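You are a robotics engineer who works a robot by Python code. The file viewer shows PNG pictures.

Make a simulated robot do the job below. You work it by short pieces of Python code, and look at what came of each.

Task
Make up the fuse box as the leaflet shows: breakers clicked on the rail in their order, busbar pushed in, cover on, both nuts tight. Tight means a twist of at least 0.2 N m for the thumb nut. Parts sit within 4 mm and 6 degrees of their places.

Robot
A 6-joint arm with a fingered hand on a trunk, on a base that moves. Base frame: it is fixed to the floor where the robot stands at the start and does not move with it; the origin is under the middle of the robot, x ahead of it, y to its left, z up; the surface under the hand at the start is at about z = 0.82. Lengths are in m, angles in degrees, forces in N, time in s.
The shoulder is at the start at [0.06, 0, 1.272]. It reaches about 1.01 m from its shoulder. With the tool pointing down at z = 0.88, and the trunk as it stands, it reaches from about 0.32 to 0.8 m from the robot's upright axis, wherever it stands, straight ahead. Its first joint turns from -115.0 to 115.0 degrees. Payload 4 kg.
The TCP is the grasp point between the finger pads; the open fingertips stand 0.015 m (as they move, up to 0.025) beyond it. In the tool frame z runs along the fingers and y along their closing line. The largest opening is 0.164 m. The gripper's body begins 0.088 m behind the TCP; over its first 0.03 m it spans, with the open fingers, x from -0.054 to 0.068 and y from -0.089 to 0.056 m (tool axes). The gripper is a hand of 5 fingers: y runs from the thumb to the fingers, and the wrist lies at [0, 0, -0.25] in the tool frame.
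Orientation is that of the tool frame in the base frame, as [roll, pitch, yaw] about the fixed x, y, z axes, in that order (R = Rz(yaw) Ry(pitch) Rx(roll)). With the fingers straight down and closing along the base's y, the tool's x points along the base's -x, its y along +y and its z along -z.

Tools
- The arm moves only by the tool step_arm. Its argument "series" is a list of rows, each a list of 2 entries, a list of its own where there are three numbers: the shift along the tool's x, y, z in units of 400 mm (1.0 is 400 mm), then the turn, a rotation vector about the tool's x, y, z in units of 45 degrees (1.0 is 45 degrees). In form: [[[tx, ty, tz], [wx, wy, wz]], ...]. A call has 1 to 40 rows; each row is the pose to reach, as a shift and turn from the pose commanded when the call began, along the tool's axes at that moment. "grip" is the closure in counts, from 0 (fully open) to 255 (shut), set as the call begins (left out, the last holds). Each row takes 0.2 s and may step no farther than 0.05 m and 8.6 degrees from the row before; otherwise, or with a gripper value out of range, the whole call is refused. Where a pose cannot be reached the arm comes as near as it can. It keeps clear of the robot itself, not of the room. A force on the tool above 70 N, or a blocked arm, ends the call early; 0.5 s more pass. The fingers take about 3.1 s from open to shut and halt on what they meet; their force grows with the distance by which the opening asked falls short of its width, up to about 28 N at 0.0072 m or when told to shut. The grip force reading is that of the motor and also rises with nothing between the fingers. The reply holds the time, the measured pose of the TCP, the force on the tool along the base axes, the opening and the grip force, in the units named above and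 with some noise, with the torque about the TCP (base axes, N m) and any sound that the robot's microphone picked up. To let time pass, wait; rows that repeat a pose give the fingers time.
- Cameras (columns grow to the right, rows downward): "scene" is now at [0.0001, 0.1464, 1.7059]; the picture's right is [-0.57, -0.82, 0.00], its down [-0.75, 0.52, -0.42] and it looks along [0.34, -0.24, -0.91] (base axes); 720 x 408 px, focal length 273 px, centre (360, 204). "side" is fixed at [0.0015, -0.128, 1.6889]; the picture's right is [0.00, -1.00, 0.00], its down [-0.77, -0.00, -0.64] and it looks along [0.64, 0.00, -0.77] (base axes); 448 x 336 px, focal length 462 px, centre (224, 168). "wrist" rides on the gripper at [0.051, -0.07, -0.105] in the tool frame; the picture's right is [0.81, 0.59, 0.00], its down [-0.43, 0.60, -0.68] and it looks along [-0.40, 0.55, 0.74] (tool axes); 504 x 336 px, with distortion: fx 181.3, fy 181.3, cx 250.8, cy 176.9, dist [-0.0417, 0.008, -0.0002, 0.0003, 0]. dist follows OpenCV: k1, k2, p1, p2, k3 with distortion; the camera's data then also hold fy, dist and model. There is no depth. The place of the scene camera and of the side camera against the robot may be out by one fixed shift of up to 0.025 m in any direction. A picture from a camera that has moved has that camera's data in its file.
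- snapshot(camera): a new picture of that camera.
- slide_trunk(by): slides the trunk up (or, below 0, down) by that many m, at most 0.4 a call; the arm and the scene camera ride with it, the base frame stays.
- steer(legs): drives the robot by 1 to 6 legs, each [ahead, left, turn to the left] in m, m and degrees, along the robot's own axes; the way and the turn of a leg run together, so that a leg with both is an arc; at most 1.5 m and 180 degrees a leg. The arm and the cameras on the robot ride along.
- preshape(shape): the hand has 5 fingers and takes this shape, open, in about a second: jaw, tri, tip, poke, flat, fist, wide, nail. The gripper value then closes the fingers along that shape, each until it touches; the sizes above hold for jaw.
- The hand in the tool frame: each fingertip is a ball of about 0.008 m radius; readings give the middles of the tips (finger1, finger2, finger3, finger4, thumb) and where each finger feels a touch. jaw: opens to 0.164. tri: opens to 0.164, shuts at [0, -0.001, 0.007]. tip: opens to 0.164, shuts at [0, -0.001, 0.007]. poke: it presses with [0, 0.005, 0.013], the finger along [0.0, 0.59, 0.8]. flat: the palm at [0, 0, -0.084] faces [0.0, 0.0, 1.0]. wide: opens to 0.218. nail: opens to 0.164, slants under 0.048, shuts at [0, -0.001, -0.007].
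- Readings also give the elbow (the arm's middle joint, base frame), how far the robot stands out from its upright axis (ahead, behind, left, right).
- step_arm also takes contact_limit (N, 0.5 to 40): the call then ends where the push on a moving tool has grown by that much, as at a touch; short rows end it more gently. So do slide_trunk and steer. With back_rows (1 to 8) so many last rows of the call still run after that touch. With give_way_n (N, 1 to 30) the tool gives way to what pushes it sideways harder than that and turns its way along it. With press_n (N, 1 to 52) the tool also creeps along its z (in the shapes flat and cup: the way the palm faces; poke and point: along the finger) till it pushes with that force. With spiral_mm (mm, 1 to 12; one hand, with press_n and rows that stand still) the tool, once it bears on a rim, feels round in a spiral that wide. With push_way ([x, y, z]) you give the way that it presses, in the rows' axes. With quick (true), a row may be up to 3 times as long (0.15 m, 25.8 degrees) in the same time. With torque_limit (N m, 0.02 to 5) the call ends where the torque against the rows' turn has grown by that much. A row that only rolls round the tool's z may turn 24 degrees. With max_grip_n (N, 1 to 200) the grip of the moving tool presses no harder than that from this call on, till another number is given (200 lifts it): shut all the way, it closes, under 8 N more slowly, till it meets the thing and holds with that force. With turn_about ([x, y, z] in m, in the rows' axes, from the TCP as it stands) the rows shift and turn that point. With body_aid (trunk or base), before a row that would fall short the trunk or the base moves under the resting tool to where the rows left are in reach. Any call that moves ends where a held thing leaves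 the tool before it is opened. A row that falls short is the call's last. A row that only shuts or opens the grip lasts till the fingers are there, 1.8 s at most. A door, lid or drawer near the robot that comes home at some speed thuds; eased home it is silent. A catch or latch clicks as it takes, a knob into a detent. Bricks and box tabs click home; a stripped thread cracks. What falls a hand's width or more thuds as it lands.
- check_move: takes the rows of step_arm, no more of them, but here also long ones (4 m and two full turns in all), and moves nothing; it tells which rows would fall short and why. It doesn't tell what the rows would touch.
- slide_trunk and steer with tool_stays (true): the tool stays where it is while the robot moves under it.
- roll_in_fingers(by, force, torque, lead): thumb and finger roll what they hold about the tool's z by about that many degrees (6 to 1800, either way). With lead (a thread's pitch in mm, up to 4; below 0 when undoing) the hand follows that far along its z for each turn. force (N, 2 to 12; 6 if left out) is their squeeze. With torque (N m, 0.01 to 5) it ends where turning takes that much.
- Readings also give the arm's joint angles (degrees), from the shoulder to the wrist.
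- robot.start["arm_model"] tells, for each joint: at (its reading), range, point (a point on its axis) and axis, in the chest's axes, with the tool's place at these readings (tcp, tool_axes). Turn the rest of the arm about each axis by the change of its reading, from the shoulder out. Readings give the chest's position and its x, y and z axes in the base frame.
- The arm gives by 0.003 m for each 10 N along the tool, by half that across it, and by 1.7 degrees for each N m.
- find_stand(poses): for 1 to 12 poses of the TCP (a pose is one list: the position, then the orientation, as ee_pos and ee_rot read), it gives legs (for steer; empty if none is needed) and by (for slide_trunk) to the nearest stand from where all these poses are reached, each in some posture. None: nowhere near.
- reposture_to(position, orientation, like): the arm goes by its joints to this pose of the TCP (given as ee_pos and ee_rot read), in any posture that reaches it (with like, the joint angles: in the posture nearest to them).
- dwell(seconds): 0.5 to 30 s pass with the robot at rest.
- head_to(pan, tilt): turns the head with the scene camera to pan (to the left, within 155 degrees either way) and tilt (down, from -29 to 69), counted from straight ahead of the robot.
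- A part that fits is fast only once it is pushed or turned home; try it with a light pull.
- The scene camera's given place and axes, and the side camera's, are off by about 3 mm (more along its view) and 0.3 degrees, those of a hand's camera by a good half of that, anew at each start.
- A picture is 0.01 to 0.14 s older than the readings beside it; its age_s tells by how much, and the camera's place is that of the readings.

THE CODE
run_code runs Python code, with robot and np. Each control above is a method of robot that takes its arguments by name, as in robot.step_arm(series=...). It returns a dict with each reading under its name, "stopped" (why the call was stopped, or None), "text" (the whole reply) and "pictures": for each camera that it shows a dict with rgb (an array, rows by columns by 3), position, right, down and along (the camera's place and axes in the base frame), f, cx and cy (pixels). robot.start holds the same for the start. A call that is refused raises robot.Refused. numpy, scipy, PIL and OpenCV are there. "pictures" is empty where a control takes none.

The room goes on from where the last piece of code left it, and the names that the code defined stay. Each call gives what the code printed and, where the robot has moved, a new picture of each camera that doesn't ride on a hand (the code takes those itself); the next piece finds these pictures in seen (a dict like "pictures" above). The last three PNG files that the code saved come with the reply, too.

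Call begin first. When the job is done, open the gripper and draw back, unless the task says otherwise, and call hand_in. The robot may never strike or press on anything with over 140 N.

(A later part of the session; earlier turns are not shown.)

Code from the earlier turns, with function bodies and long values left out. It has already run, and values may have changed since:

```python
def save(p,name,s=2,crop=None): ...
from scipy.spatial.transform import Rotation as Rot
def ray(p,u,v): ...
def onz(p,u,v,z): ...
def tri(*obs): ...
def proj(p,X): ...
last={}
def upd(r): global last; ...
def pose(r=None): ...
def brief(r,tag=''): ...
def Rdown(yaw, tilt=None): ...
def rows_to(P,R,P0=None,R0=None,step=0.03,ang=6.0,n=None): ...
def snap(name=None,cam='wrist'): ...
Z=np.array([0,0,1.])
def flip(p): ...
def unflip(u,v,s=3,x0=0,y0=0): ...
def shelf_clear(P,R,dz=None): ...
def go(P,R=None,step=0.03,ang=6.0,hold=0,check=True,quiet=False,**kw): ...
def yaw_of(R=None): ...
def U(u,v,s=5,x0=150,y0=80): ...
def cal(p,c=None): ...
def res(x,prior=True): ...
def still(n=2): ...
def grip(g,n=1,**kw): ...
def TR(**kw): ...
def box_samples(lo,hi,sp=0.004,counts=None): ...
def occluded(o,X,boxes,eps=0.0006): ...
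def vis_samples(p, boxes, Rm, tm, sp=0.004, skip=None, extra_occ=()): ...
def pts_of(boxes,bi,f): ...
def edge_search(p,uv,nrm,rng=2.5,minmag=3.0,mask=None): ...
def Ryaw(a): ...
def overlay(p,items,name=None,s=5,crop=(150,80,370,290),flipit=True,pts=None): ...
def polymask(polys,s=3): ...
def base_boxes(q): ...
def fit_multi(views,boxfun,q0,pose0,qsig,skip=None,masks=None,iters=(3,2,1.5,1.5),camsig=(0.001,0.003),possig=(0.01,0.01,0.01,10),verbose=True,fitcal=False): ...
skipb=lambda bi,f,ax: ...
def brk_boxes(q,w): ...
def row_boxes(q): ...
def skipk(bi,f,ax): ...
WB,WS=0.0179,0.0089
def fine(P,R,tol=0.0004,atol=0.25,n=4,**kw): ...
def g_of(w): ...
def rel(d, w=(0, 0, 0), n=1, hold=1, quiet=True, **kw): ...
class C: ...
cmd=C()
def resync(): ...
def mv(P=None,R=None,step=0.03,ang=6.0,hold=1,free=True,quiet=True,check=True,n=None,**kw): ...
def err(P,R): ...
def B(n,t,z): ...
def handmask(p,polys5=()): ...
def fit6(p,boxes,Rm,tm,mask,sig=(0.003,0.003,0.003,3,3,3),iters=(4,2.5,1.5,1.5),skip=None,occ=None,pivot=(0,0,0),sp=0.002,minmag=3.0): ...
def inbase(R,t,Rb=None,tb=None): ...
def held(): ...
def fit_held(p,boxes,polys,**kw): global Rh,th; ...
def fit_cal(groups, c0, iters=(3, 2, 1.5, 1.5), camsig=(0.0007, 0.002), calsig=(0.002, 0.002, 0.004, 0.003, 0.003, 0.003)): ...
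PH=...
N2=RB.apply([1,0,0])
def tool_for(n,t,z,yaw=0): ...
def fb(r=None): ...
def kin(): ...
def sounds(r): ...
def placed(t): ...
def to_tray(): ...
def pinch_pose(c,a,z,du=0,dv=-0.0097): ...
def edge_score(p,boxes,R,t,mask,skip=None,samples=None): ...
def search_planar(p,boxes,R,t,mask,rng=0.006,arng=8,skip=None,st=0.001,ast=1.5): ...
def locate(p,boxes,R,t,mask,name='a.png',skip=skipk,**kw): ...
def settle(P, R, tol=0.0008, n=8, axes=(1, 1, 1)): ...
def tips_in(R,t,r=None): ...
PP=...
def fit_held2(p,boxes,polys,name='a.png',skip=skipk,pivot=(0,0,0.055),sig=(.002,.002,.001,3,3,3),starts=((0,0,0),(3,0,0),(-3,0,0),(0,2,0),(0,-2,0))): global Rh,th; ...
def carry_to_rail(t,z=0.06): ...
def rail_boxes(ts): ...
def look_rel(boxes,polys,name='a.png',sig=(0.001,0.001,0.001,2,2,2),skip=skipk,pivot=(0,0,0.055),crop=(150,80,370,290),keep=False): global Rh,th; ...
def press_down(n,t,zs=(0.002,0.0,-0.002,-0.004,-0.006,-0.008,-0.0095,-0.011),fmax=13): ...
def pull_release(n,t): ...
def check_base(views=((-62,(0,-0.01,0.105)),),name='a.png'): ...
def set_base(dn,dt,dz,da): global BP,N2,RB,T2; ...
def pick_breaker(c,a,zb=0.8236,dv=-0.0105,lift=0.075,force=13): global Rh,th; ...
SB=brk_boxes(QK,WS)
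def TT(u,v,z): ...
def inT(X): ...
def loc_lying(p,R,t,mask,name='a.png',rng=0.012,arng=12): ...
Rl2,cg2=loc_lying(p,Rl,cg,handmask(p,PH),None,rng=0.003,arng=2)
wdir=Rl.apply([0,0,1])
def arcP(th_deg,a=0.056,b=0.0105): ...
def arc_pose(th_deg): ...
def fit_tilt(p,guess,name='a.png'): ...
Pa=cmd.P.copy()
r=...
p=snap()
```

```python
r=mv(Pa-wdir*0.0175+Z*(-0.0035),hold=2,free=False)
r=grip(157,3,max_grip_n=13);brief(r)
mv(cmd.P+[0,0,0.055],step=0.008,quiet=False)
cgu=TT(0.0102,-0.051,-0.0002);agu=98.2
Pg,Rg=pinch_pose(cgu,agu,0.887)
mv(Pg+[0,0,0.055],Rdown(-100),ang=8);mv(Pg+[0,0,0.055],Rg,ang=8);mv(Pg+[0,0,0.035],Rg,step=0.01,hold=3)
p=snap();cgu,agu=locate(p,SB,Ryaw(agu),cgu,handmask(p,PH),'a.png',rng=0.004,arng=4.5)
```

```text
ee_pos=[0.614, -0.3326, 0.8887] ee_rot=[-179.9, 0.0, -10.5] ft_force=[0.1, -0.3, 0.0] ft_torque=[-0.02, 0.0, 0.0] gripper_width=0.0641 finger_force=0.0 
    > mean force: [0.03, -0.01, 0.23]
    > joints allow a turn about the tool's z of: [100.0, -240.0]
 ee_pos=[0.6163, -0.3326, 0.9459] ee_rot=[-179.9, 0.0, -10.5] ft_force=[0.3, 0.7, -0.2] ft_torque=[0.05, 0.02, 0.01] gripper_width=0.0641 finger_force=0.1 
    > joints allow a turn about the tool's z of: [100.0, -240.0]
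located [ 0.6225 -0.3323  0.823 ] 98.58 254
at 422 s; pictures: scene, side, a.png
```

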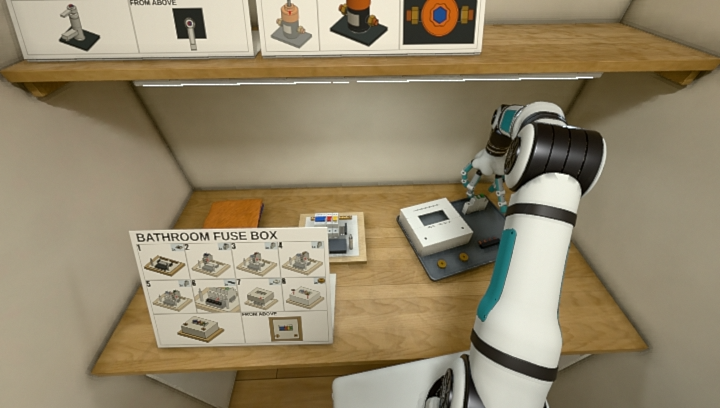

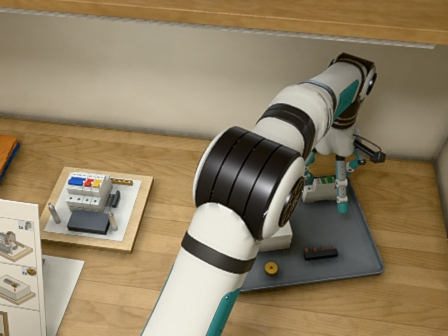

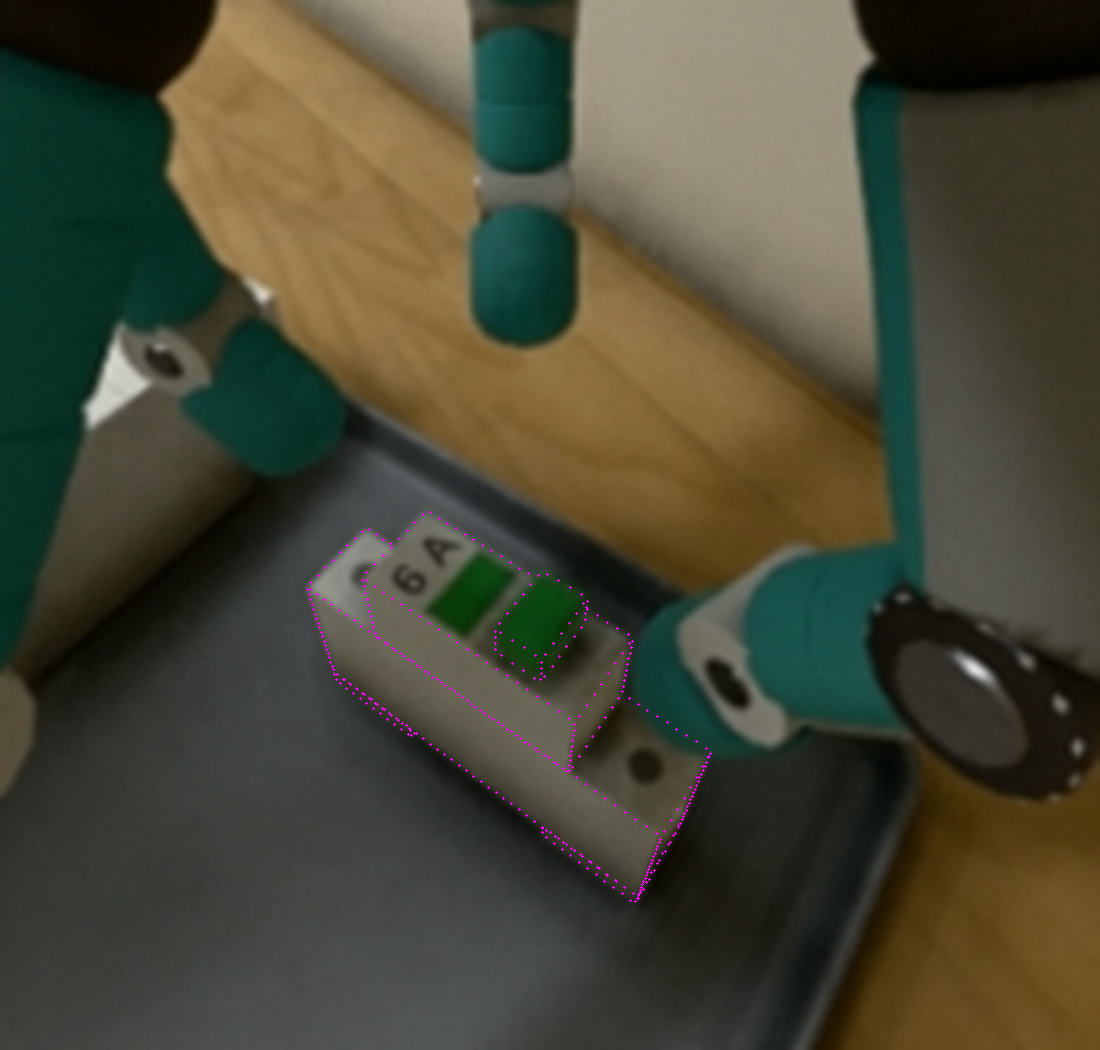

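```python
pick_breaker(cgu,agu,lift=0.06,force=11)
```

```text
settled [-0.5  0.4  0.4] [ 0.1  -0.02  0.32] 1
located [ 0.6225 -0.3321  0.823 ] 98.49 226
[[ 37.4   2.8  57.6]
 [-37.1   1.9  58.2]]
 ee_pos=[0.6324, -0.3305, 0.8873] ee_rot=[179.9, 0.0, 170.9] ft_force=[0.2, -0.6, -0.3] ft_torque=[0.02, 0.02, 0.01] gripper_width=0.0447 finger_force=10.8 
    > mean force: [-0.15, 0.09, 0.03]
    > touch: [-, [0.0144, 0.0199, 0.006], -, -, [0.0027, -0.0228, 0.0047]]
    > joints allow a turn about the tool's z of: [280.0, -60.0]
 ee_pos=[0.6328, -0.3302, 0.8999] ee_rot=[179.9, 0.0, 170.9] ft_force=[-0.3, 0.5, -0.9] ft_torque=[0.0, -0.01, 0.02] gripper_width=0.0448 finger_force=11.0 
    > mean force: [0.2, 0.27, -0.81]
    > touch: [-, [0.0157, 0.0198, 0.0058], -, -, [0.0017, -0.0232, 0.0048]]
    > joints allow a turn about the tool's z of: [280.0, -60.0]
 ee_pos=[0.6331, -0.3306, 0.9473] ee_rot=[179.9, 0.0, 170.9] ft_force=[-0.1, 0.2, -1.4] ft_torque=[-0.01, 0.03, -0.02] gripper_width=0.0433 finger_force=10.7 
    > mean force: [-0.33, -0.02, -0.85]
    > touch: [-, [0.0181, 0.0183, 0.0065], -, -, [0.0018, -0.0231, 0.0064]]
    > joints allow a turn about the tool's z of: [280.0, -60.0]
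score 8.19 th [ 9.3 -3.9 63.9] world euler [ 1.05  0.67 99.86]
[[  1.5  84.8  57.6]
 [ 29.4   0.   57.2]
 [ 10.4 -25.3  62.8]
 [-57.4 -84.   59.5]
 [-26.6  -0.2  57.8]]
at 430 s; pictures: scene, side, a.png, b.png
```

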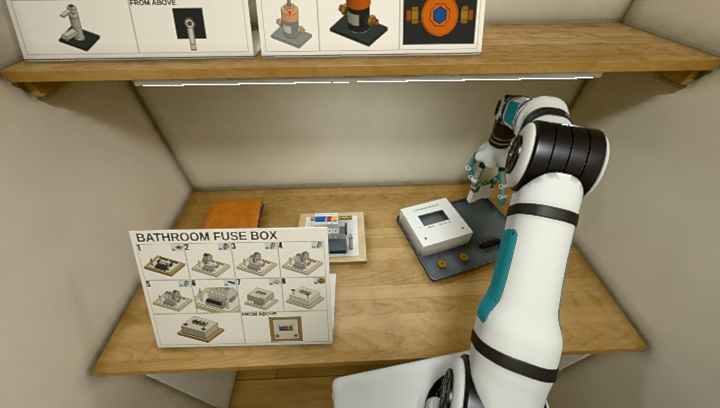

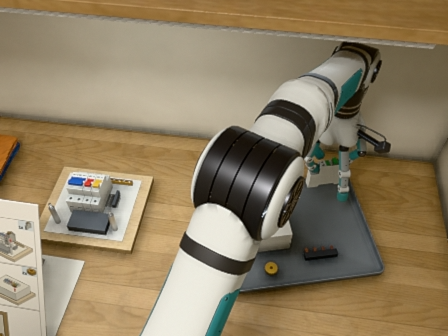

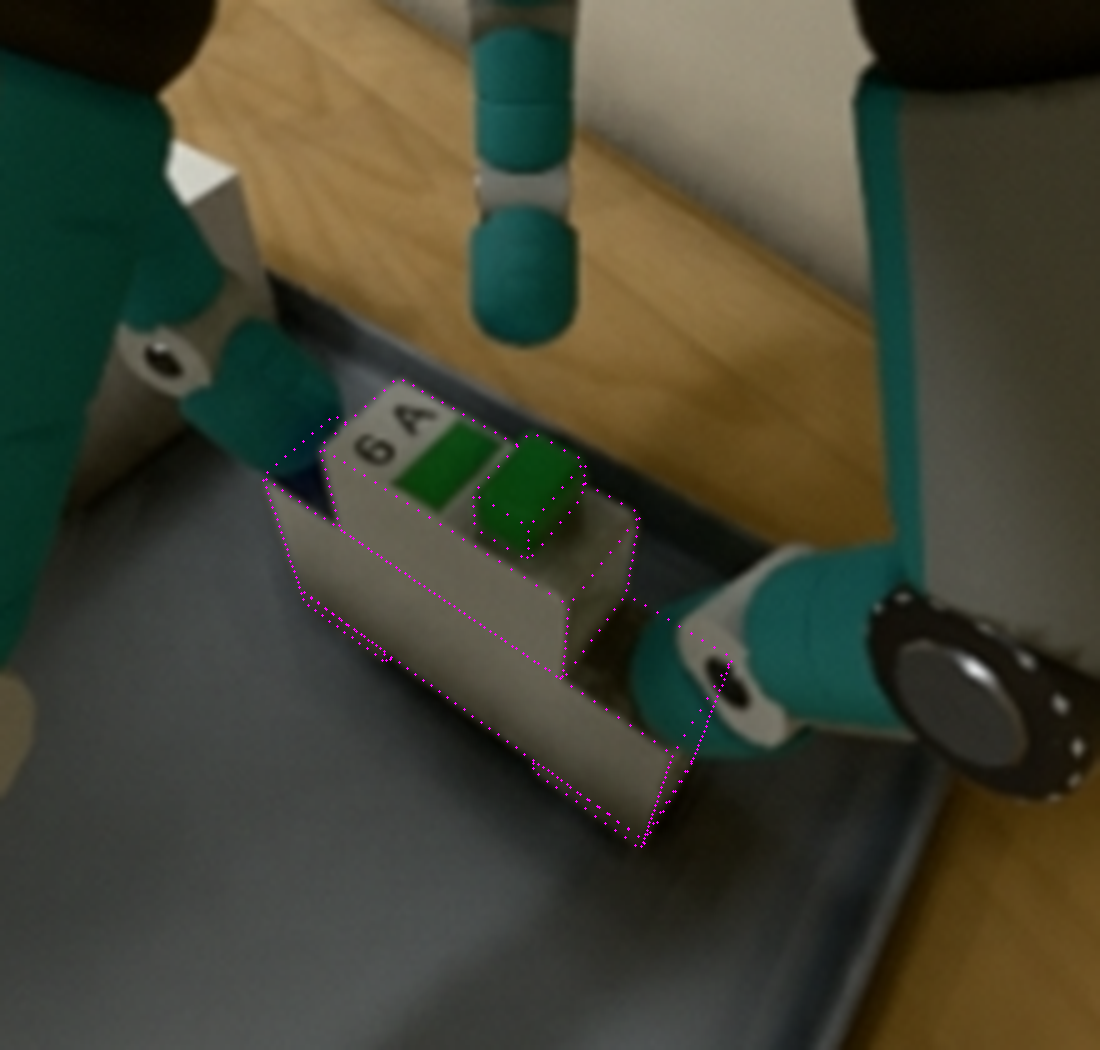

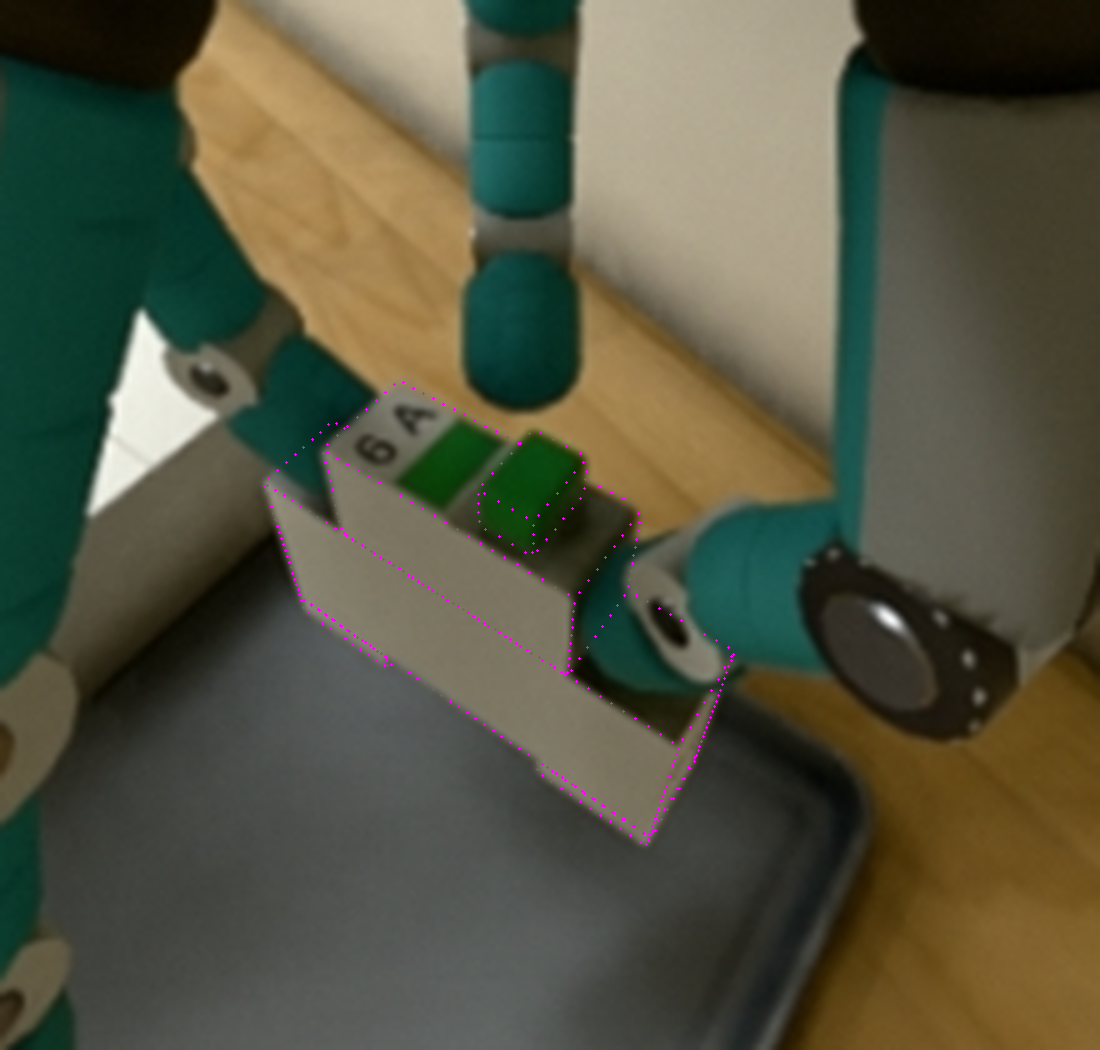

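```python
mv(cmd.P-[0,0,0.056],step=0.008)
for f in (7,5):
    r=upd(robot.step_arm(series=still(8),max_grip_n=f));print(f,r['finger_force'],r['gripper_width'],tips_in(*held())[[0,2,3]])
    if tips_in(*held())[0,1]>93: break
```

```text
7 6.7 0.043 [[  1.5  84.8  57.6]
 [ 12.4 -26.4  60.2]
 [-57.4 -84.   59.5]]
5 5.3 0.0425 [[  2.   89.3  58.7]
 [ 13.4 -29.8  59.4]
 [-58.7 -86.8  60.9]]
at 436 s; pictures: scene, side
```

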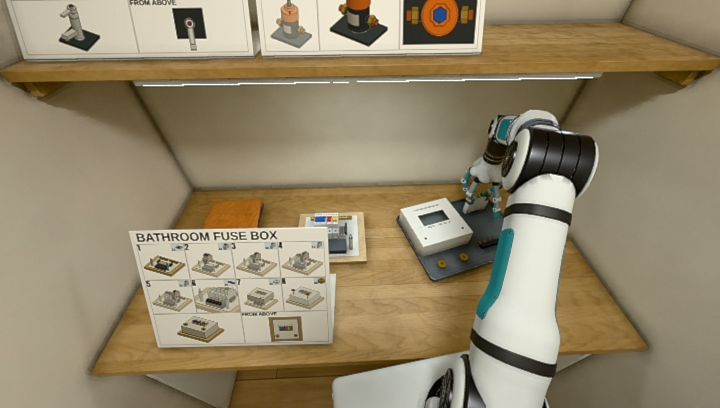

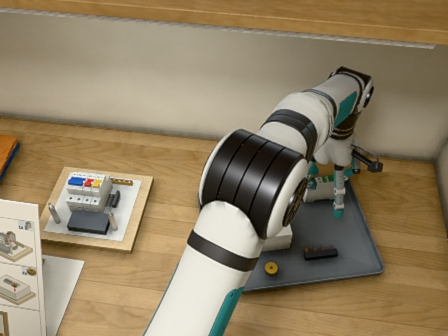

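```python
for f in (3,7):
    r=upd(robot.step_arm(series=still(8),max_grip_n=f));print(f,r['finger_force'],r['gripper_width'],tips_in(*held())[[0,2,3]])
r=mv(cmd.P+[0,0,0.056],step=0.008,hold=3,quiet=False);print(tips_in(*held()))
p=snap();R2,t2=fit_held2(p,SB,PP,'b.png',sig=(.001,.001,.001,1.5,1.5,1.5));print(tips_in(R2,t2))
```

```text
3 2.7 0.045 [[  1.5  98.8  63.6]
 [ 15.3 -31.9  59.5]
 [-64.  -93.2  66.4]]
7 6.9 0.0429 [[  1.2  84.5  56.8]
 [ 13.5 -27.2  61.6]
 [-57.6 -83.   59.1]]
 ee_pos=[0.6334, -0.3325, 0.9462] ee_rot=[179.9, 0.0, 170.9] ft_force=[-0.3, -0.6, -1.7] ft_torque=[0.04, 0.01, -0.02] gripper_width=0.0429 finger_force=6.7 
    > mean force: [-0.25, 0.31, -0.67]
    > touch: [-, [0.016, 0.019, 0.0067], -, -, [0.0021, -0.0229, 0.0057]]
    > joints allow a turn about the tool's z of: [280.0, -60.0]
[[  1.2  84.5  56.8]
 [ 29.3   0.4  57.1]
 [ 13.5 -27.2  61.6]
 [-57.6 -83.   59.1]
 [-27.9   0.8  57.3]]
score 7.6 th [ 8.1 -2.1 65.1] world euler [ 0.4   0.36 98.5 ]
[[ -1.8  85.6  59. ]
 [ 28.3   2.1  58.1]
 [ 13.2 -25.9  62.4]
 [-56.6 -83.3  59.7]
 [-28.9   1.2  58.7]]
at 441 s; pictures: scene, side, b.png
```

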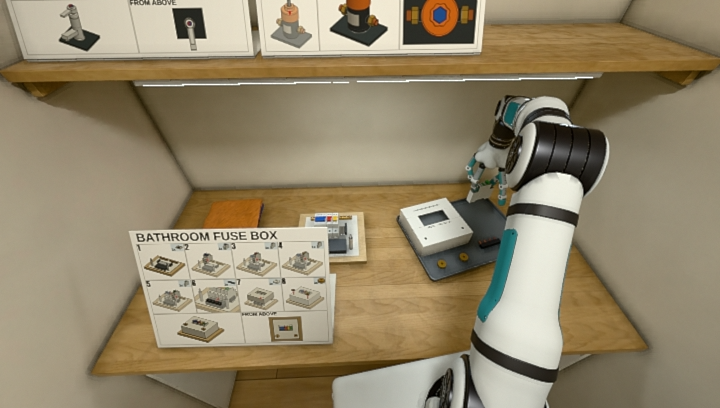

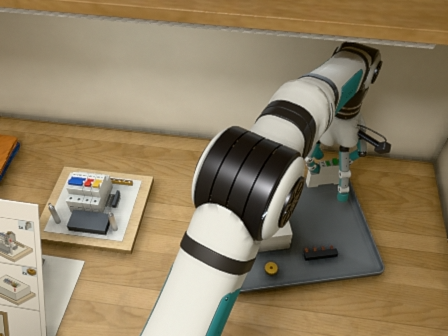

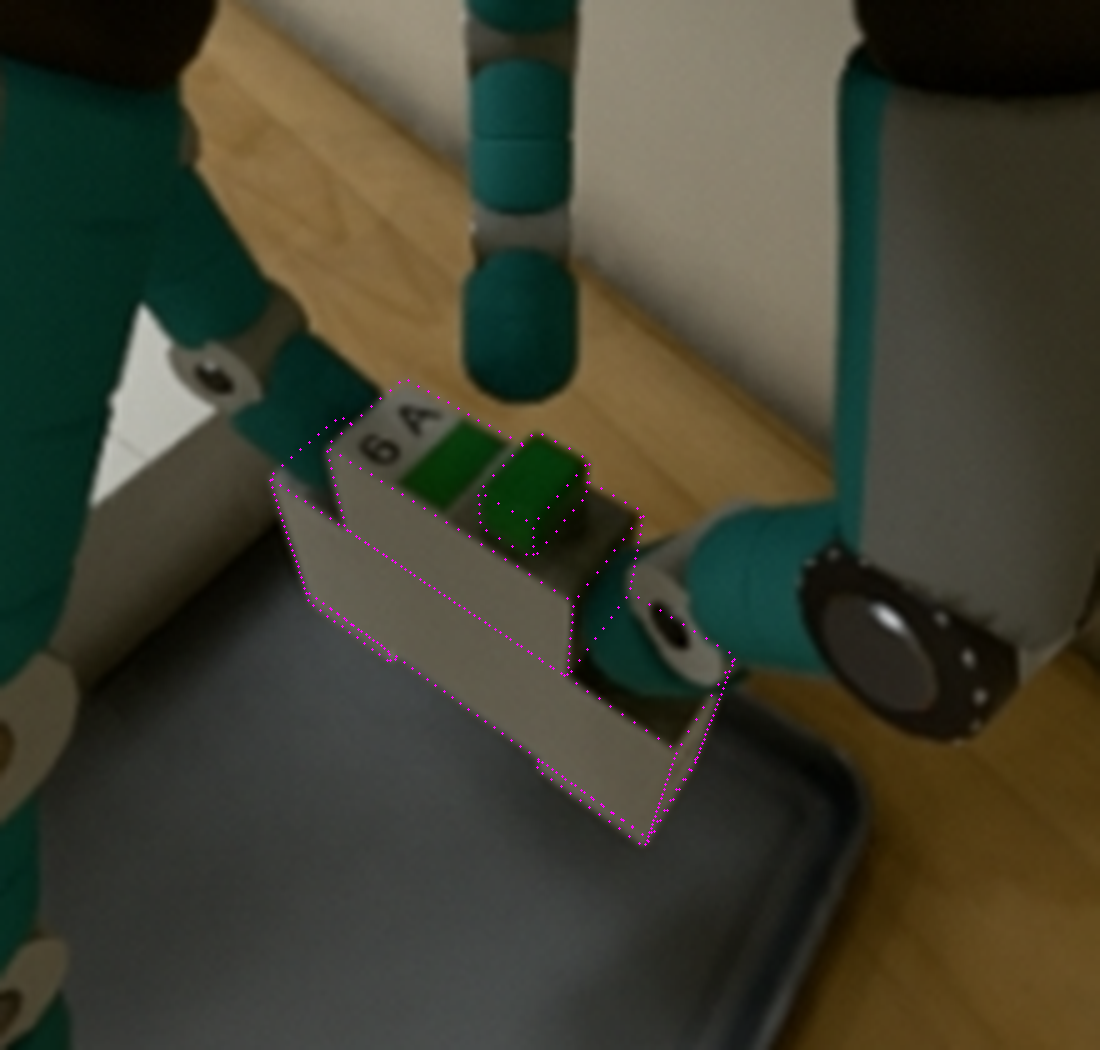

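```python
mv((0.57,-0.34,0.955),step=0.015);mv((0.53,-0.33,0.975),step=0.015)
P,R=tool_for(0,-0.045,0.06)
mv((0.53,-0.28,0.975),R,ang=5,step=0.02)
mv((0.555,-0.05,0.972),R,step=0.025)
mv(tool_for(-0.005,-0.12,0.06)[0],R,step=0.025);mv(P,R,step=0.02,hold=3)
p=snap();R2,t2=fit_held2(p,SB,PP,'b.png',sig=(.001,.001,.001,1,1,1),starts=((0,0,0),));o=look_rel(SB,PP,None)
mv(*tool_for(0,-0.042,0.03),step=0.006,contact_limit=3,hold=2);o=look_rel(SB,PP)
```

```text
score 7.87 th [ 9.  -1.9 64.3] world euler [-0.28 -0.19 -8.15]
kin [  2.  -42.2  60.4] [-0.29 -0.19 -0.12] | vis rel [  1.9 -43.2  60.3] [-0.27 -0.3  -0.12] | base [-0.   1.   0.3] [-0.1   0.05  0.01] 220 1057
kin [ -0.3 -42.7  29.2] [-0.    0.04 -0.02] | vis rel [  0.  -42.8  28.6] [ 0.12 -0.26 -0.26] | base [ 0.   0.2 -0. ] [-0.1   0.11  0.14] 205 924
at 457 s; pictures: scene, side, b.png, a.png
```

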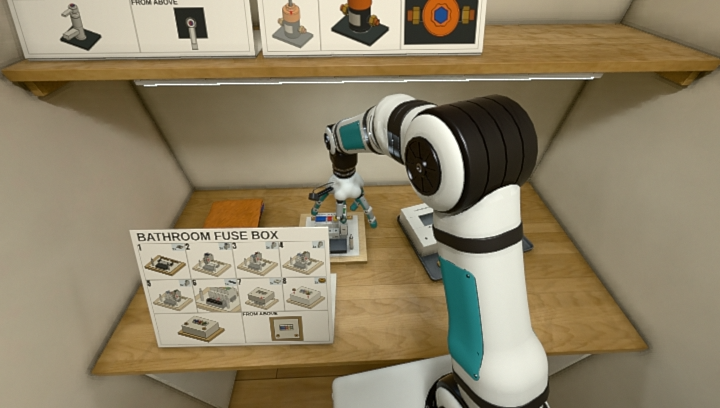

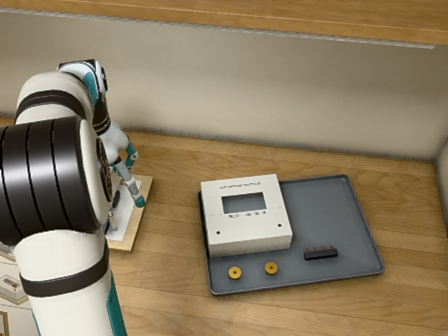

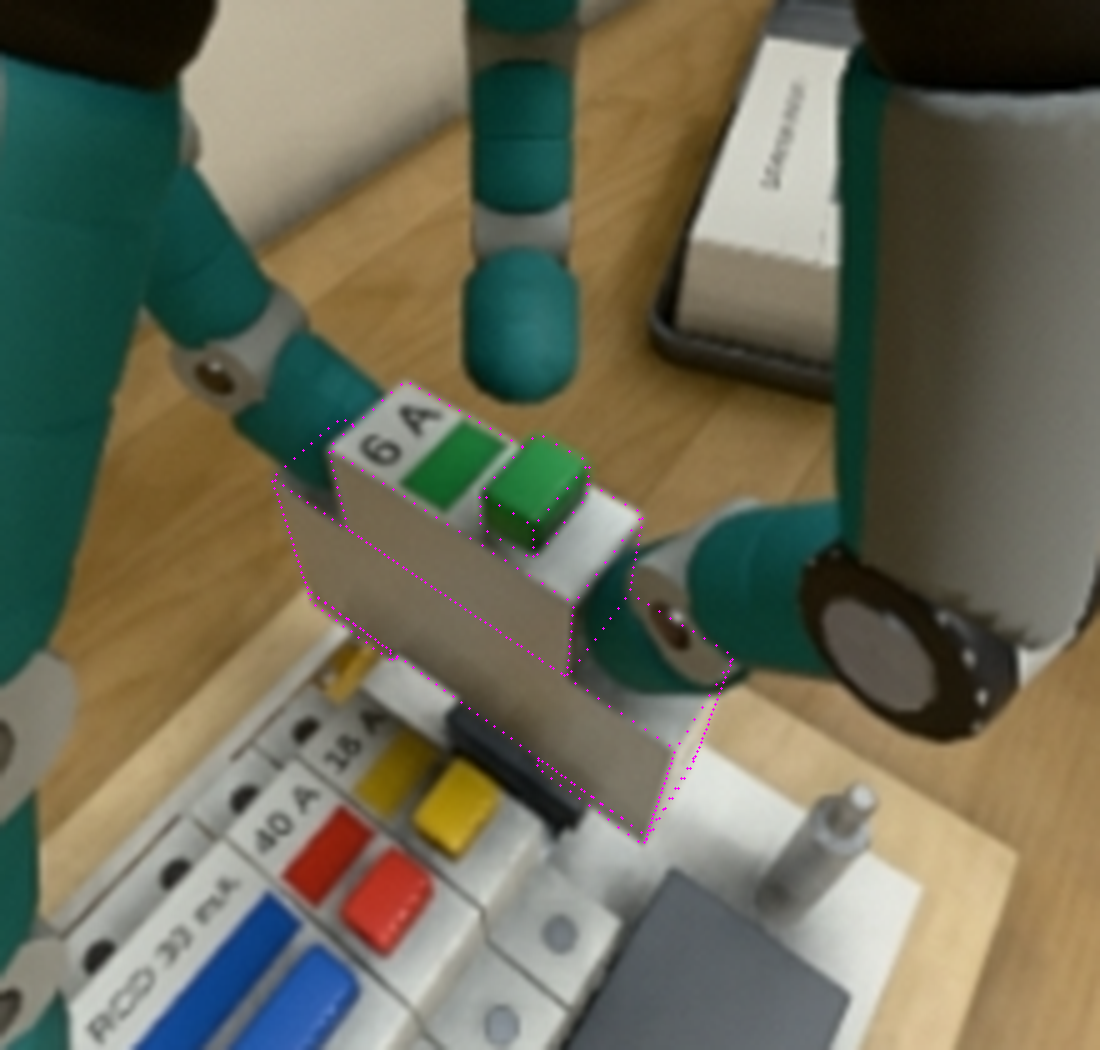

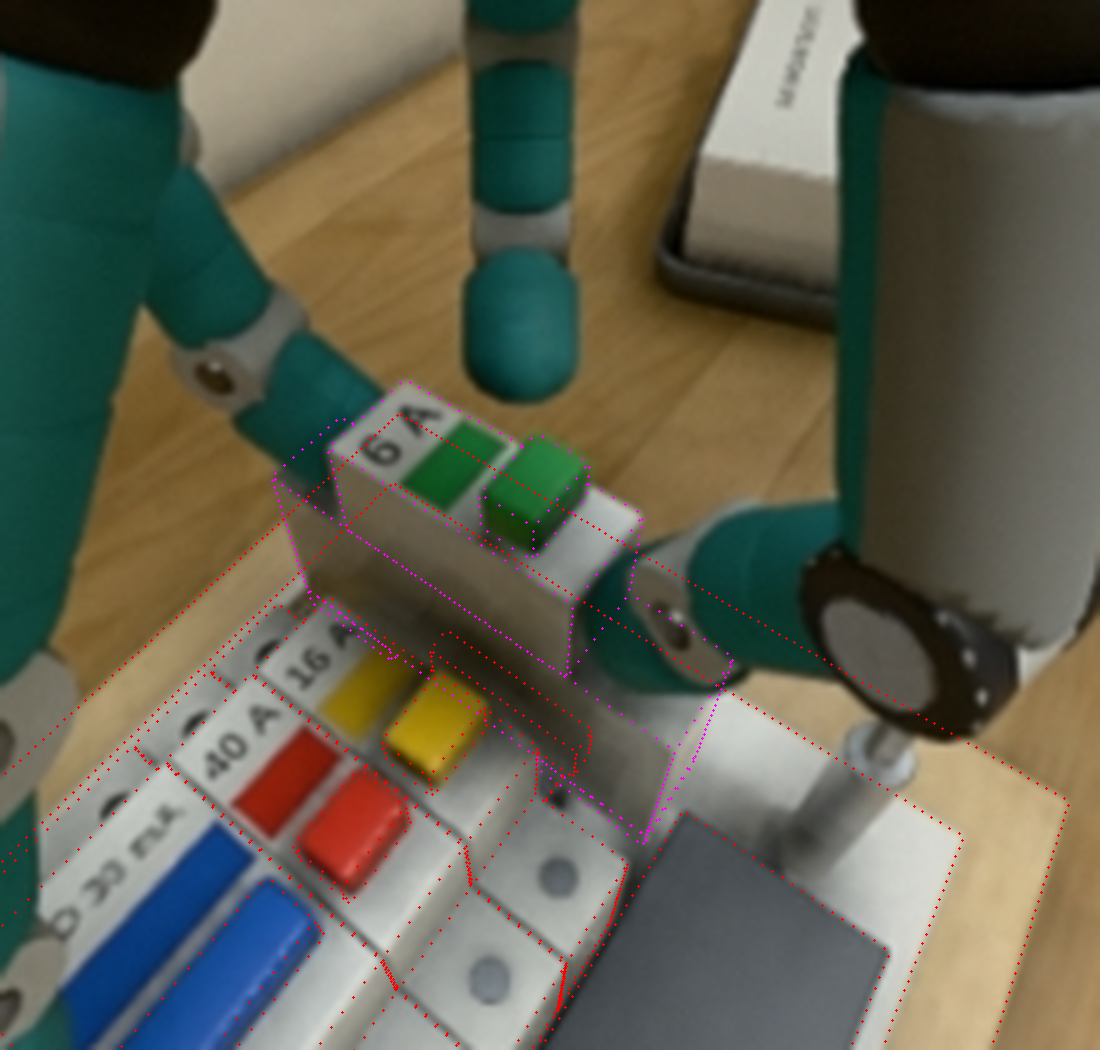

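```python
mv(*tool_for(0.0002,-0.040,0.019),step=0.004,contact_limit=2.5,hold=2)
for t in (-0.038,-0.0365):
    r=mv(*tool_for(0.0002,t,0.018),hold=4,free=False);print(t,fb(r),r['ft_torque']);o=look_rel(SB,PP,None)
r=upd(robot.step_arm(series=still(8),max_grip_n=3.5));print(r['finger_force'],tips_in(*held())[[0,2,3]])
o=look_rel(SB,PP)
```

```text
-0.038 [ 0.2 -0.2 -0.9] [0.02, -0.02, -0.06]
kin [ -0.4 -37.2  17.9] [-0.    0.04 -0.02] | vis rel [  0.4 -37.4  17.8] [-0.1  -0.5  -0.45] | base [0.8 0.6 0. ] [-0.02  0.02  0.09] 151 913
-0.0365 [-0.2 -0.1 -1.2] [-0.08, -0.03, 0.0]
kin [  0.3 -35.6  18.8] [-0.    0.04 -0.02] | vis rel [  1.1 -35.8  18.3] [ 0.43 -0.3  -0.53] | base [-0.1  0.7  0. ] [0.03 0.1  0.04] 168 898
3.4 [[ -2.7  95.2  63.8]
 [ 13.7 -29.6  59.2]
 [-61.8 -93.8  63.4]]
kin [  0.3 -35.5  18.4] [-0.03 -0.06 -0.02] | vis rel [  0.6 -36.5  17.1] [-0.35 -0.2   0.11] | base [-0.1  0.7  0.1] [0.01 0.08 0.03] 147 898
at 462 s; pictures: scene, side, a.png
```

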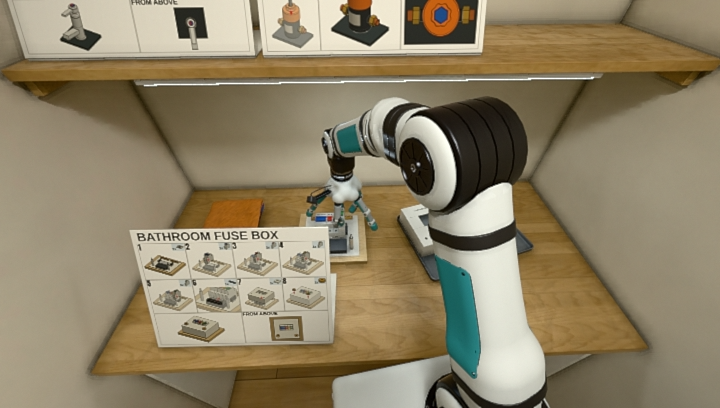

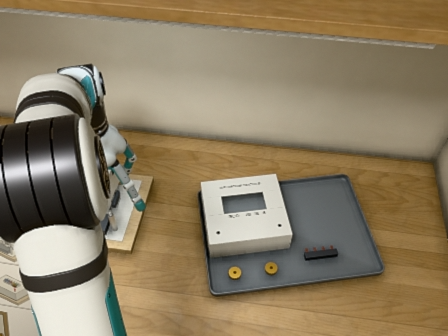

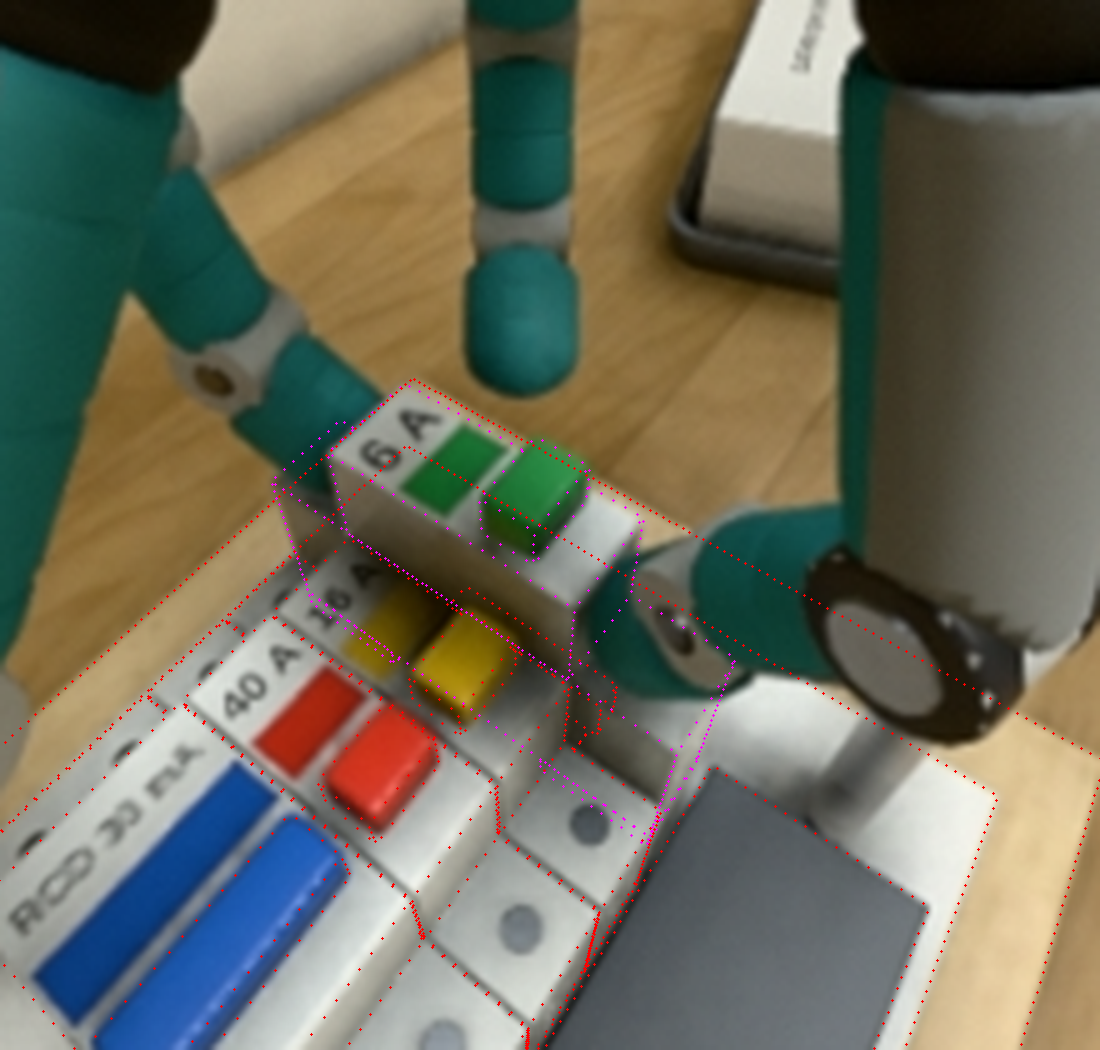

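```python
r=press_down(0.0,-0.0355,zs=(0.016,0.014,0.012,0.010,0.008,0.006,0.004),fmax=1.5)
o=look_rel(SB,PP)
```

```text
0.016 [  0.4 -34.2  16.9] [-0.    0.04 -0.02] [ 0.1 -0.5 -1. ] [-0.01, 0.03, -0.01] []
0.014 [ -0.8 -35.8  14.9] [ 0.06 -0.09 -0.02] [0.2 0.  1.5] [-0.03, -0.01, 0.01] []
0.012 [  0.4 -35.6  14.2] [ 0.09  0.01 -0.02] [-1.   0.5  4.8] [0.08, -0.03, 0.01] []
kin [  0.4 -35.6  14.2] [ 0.09  0.01 -0.02] | vis rel [  0.  -38.6  14. ] [-2.92  0.31 -0.11] | base [-0.2  0.3  0.2] [-0.03  0.19  0.09] 116 847
at 465 s; pictures: scene, side, a.png
```

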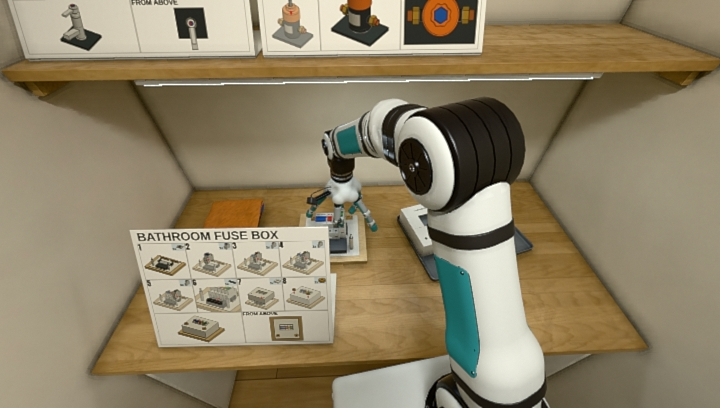

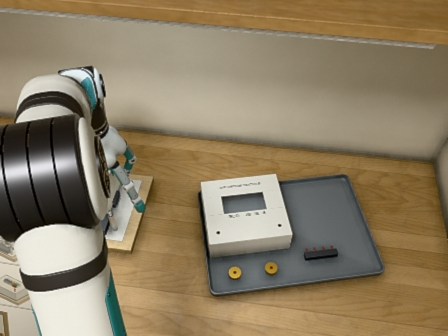

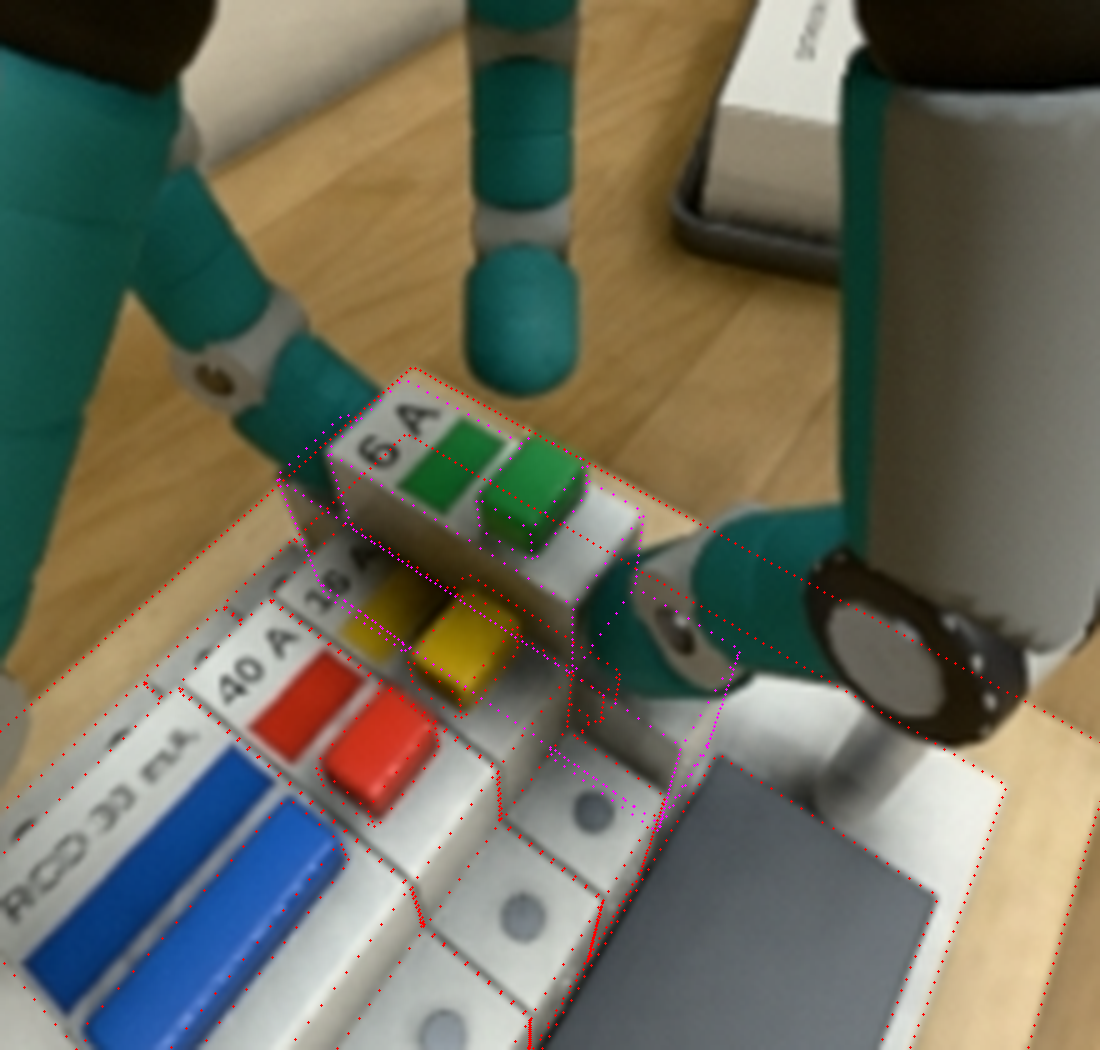

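```python
def tool_for2(n,t,z,roll):
    # as tool_for, but rolled about the pinch line (z_b=57 mm)
    P,R=tool_for(n,t,z);c=B(n,t,z+0.057);Rr=Rot.from_rotvec(N2*roll,degrees=True)
    return c+Rr.apply(P-c),Rr*R
mv(*tool_for2(0,-0.0365,0.018,0),step=0.003,hold=2,free=False)
r=mv(*tool_for2(0,-0.038,0.018,5),ang=1.5,hold=3,free=False);print(fb(r))
o=look_rel(SB,PP,sig=(.001,.001,.001,4,1,1))
for z in (0.016,0.014,0.012,0.010,0.008):
    r=mv(*tool_for2(0,-0.0378,z,5),hold=3,free=False);print(z,*kin(),fb(r))
    if fb(r)[2]>1: break
o=look_rel(SB,PP,'b.png',sig=(.001,.001,.001,4,1,1))
```

```text
[-0.2  0.2 -1. ]
kin [ -0.  -33.2  17.9] [4.83 0.07 0.04] | vis rel [ -0.3 -35.5  16.7] [ 2.42  0.19 -0.22] | base [ 0.2 -0.2 -0.7] [-0.06  0.02  0.08] 134 904
0.016 [ -0.7 -32.6  16.2] [4.83 0.07 0.04] [-0.3 -0.3 -1. ]
0.014 [ -0.1 -33.   14.2] [4.83 0.07 0.04] [-0.3 -0.2 -1.3]
0.012 [  0.4 -33.7  12.5] [4.83 0.07 0.04] [ 0.4  0.1 -0.9]
0.01 [  0.1 -33.2  10.2] [4.83 0.07 0.04] [ 0.5 -0.2 -0.9]
0.008 [ -0.7 -32.    8.4] [4.83 0.07 0.04] [ 0.1  0.  -1. ]
kin [ -0.7 -32.    8.4] [4.83 0.07 0.04] | vis rel [ -1.3 -35.    6.6] [ 2.55  0.64 -0.39] | base [-0.6  0.9  0.6] [0.27 0.1  0.02] 109 873
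at 472 s; pictures: scene, side, a.png, b.png
```

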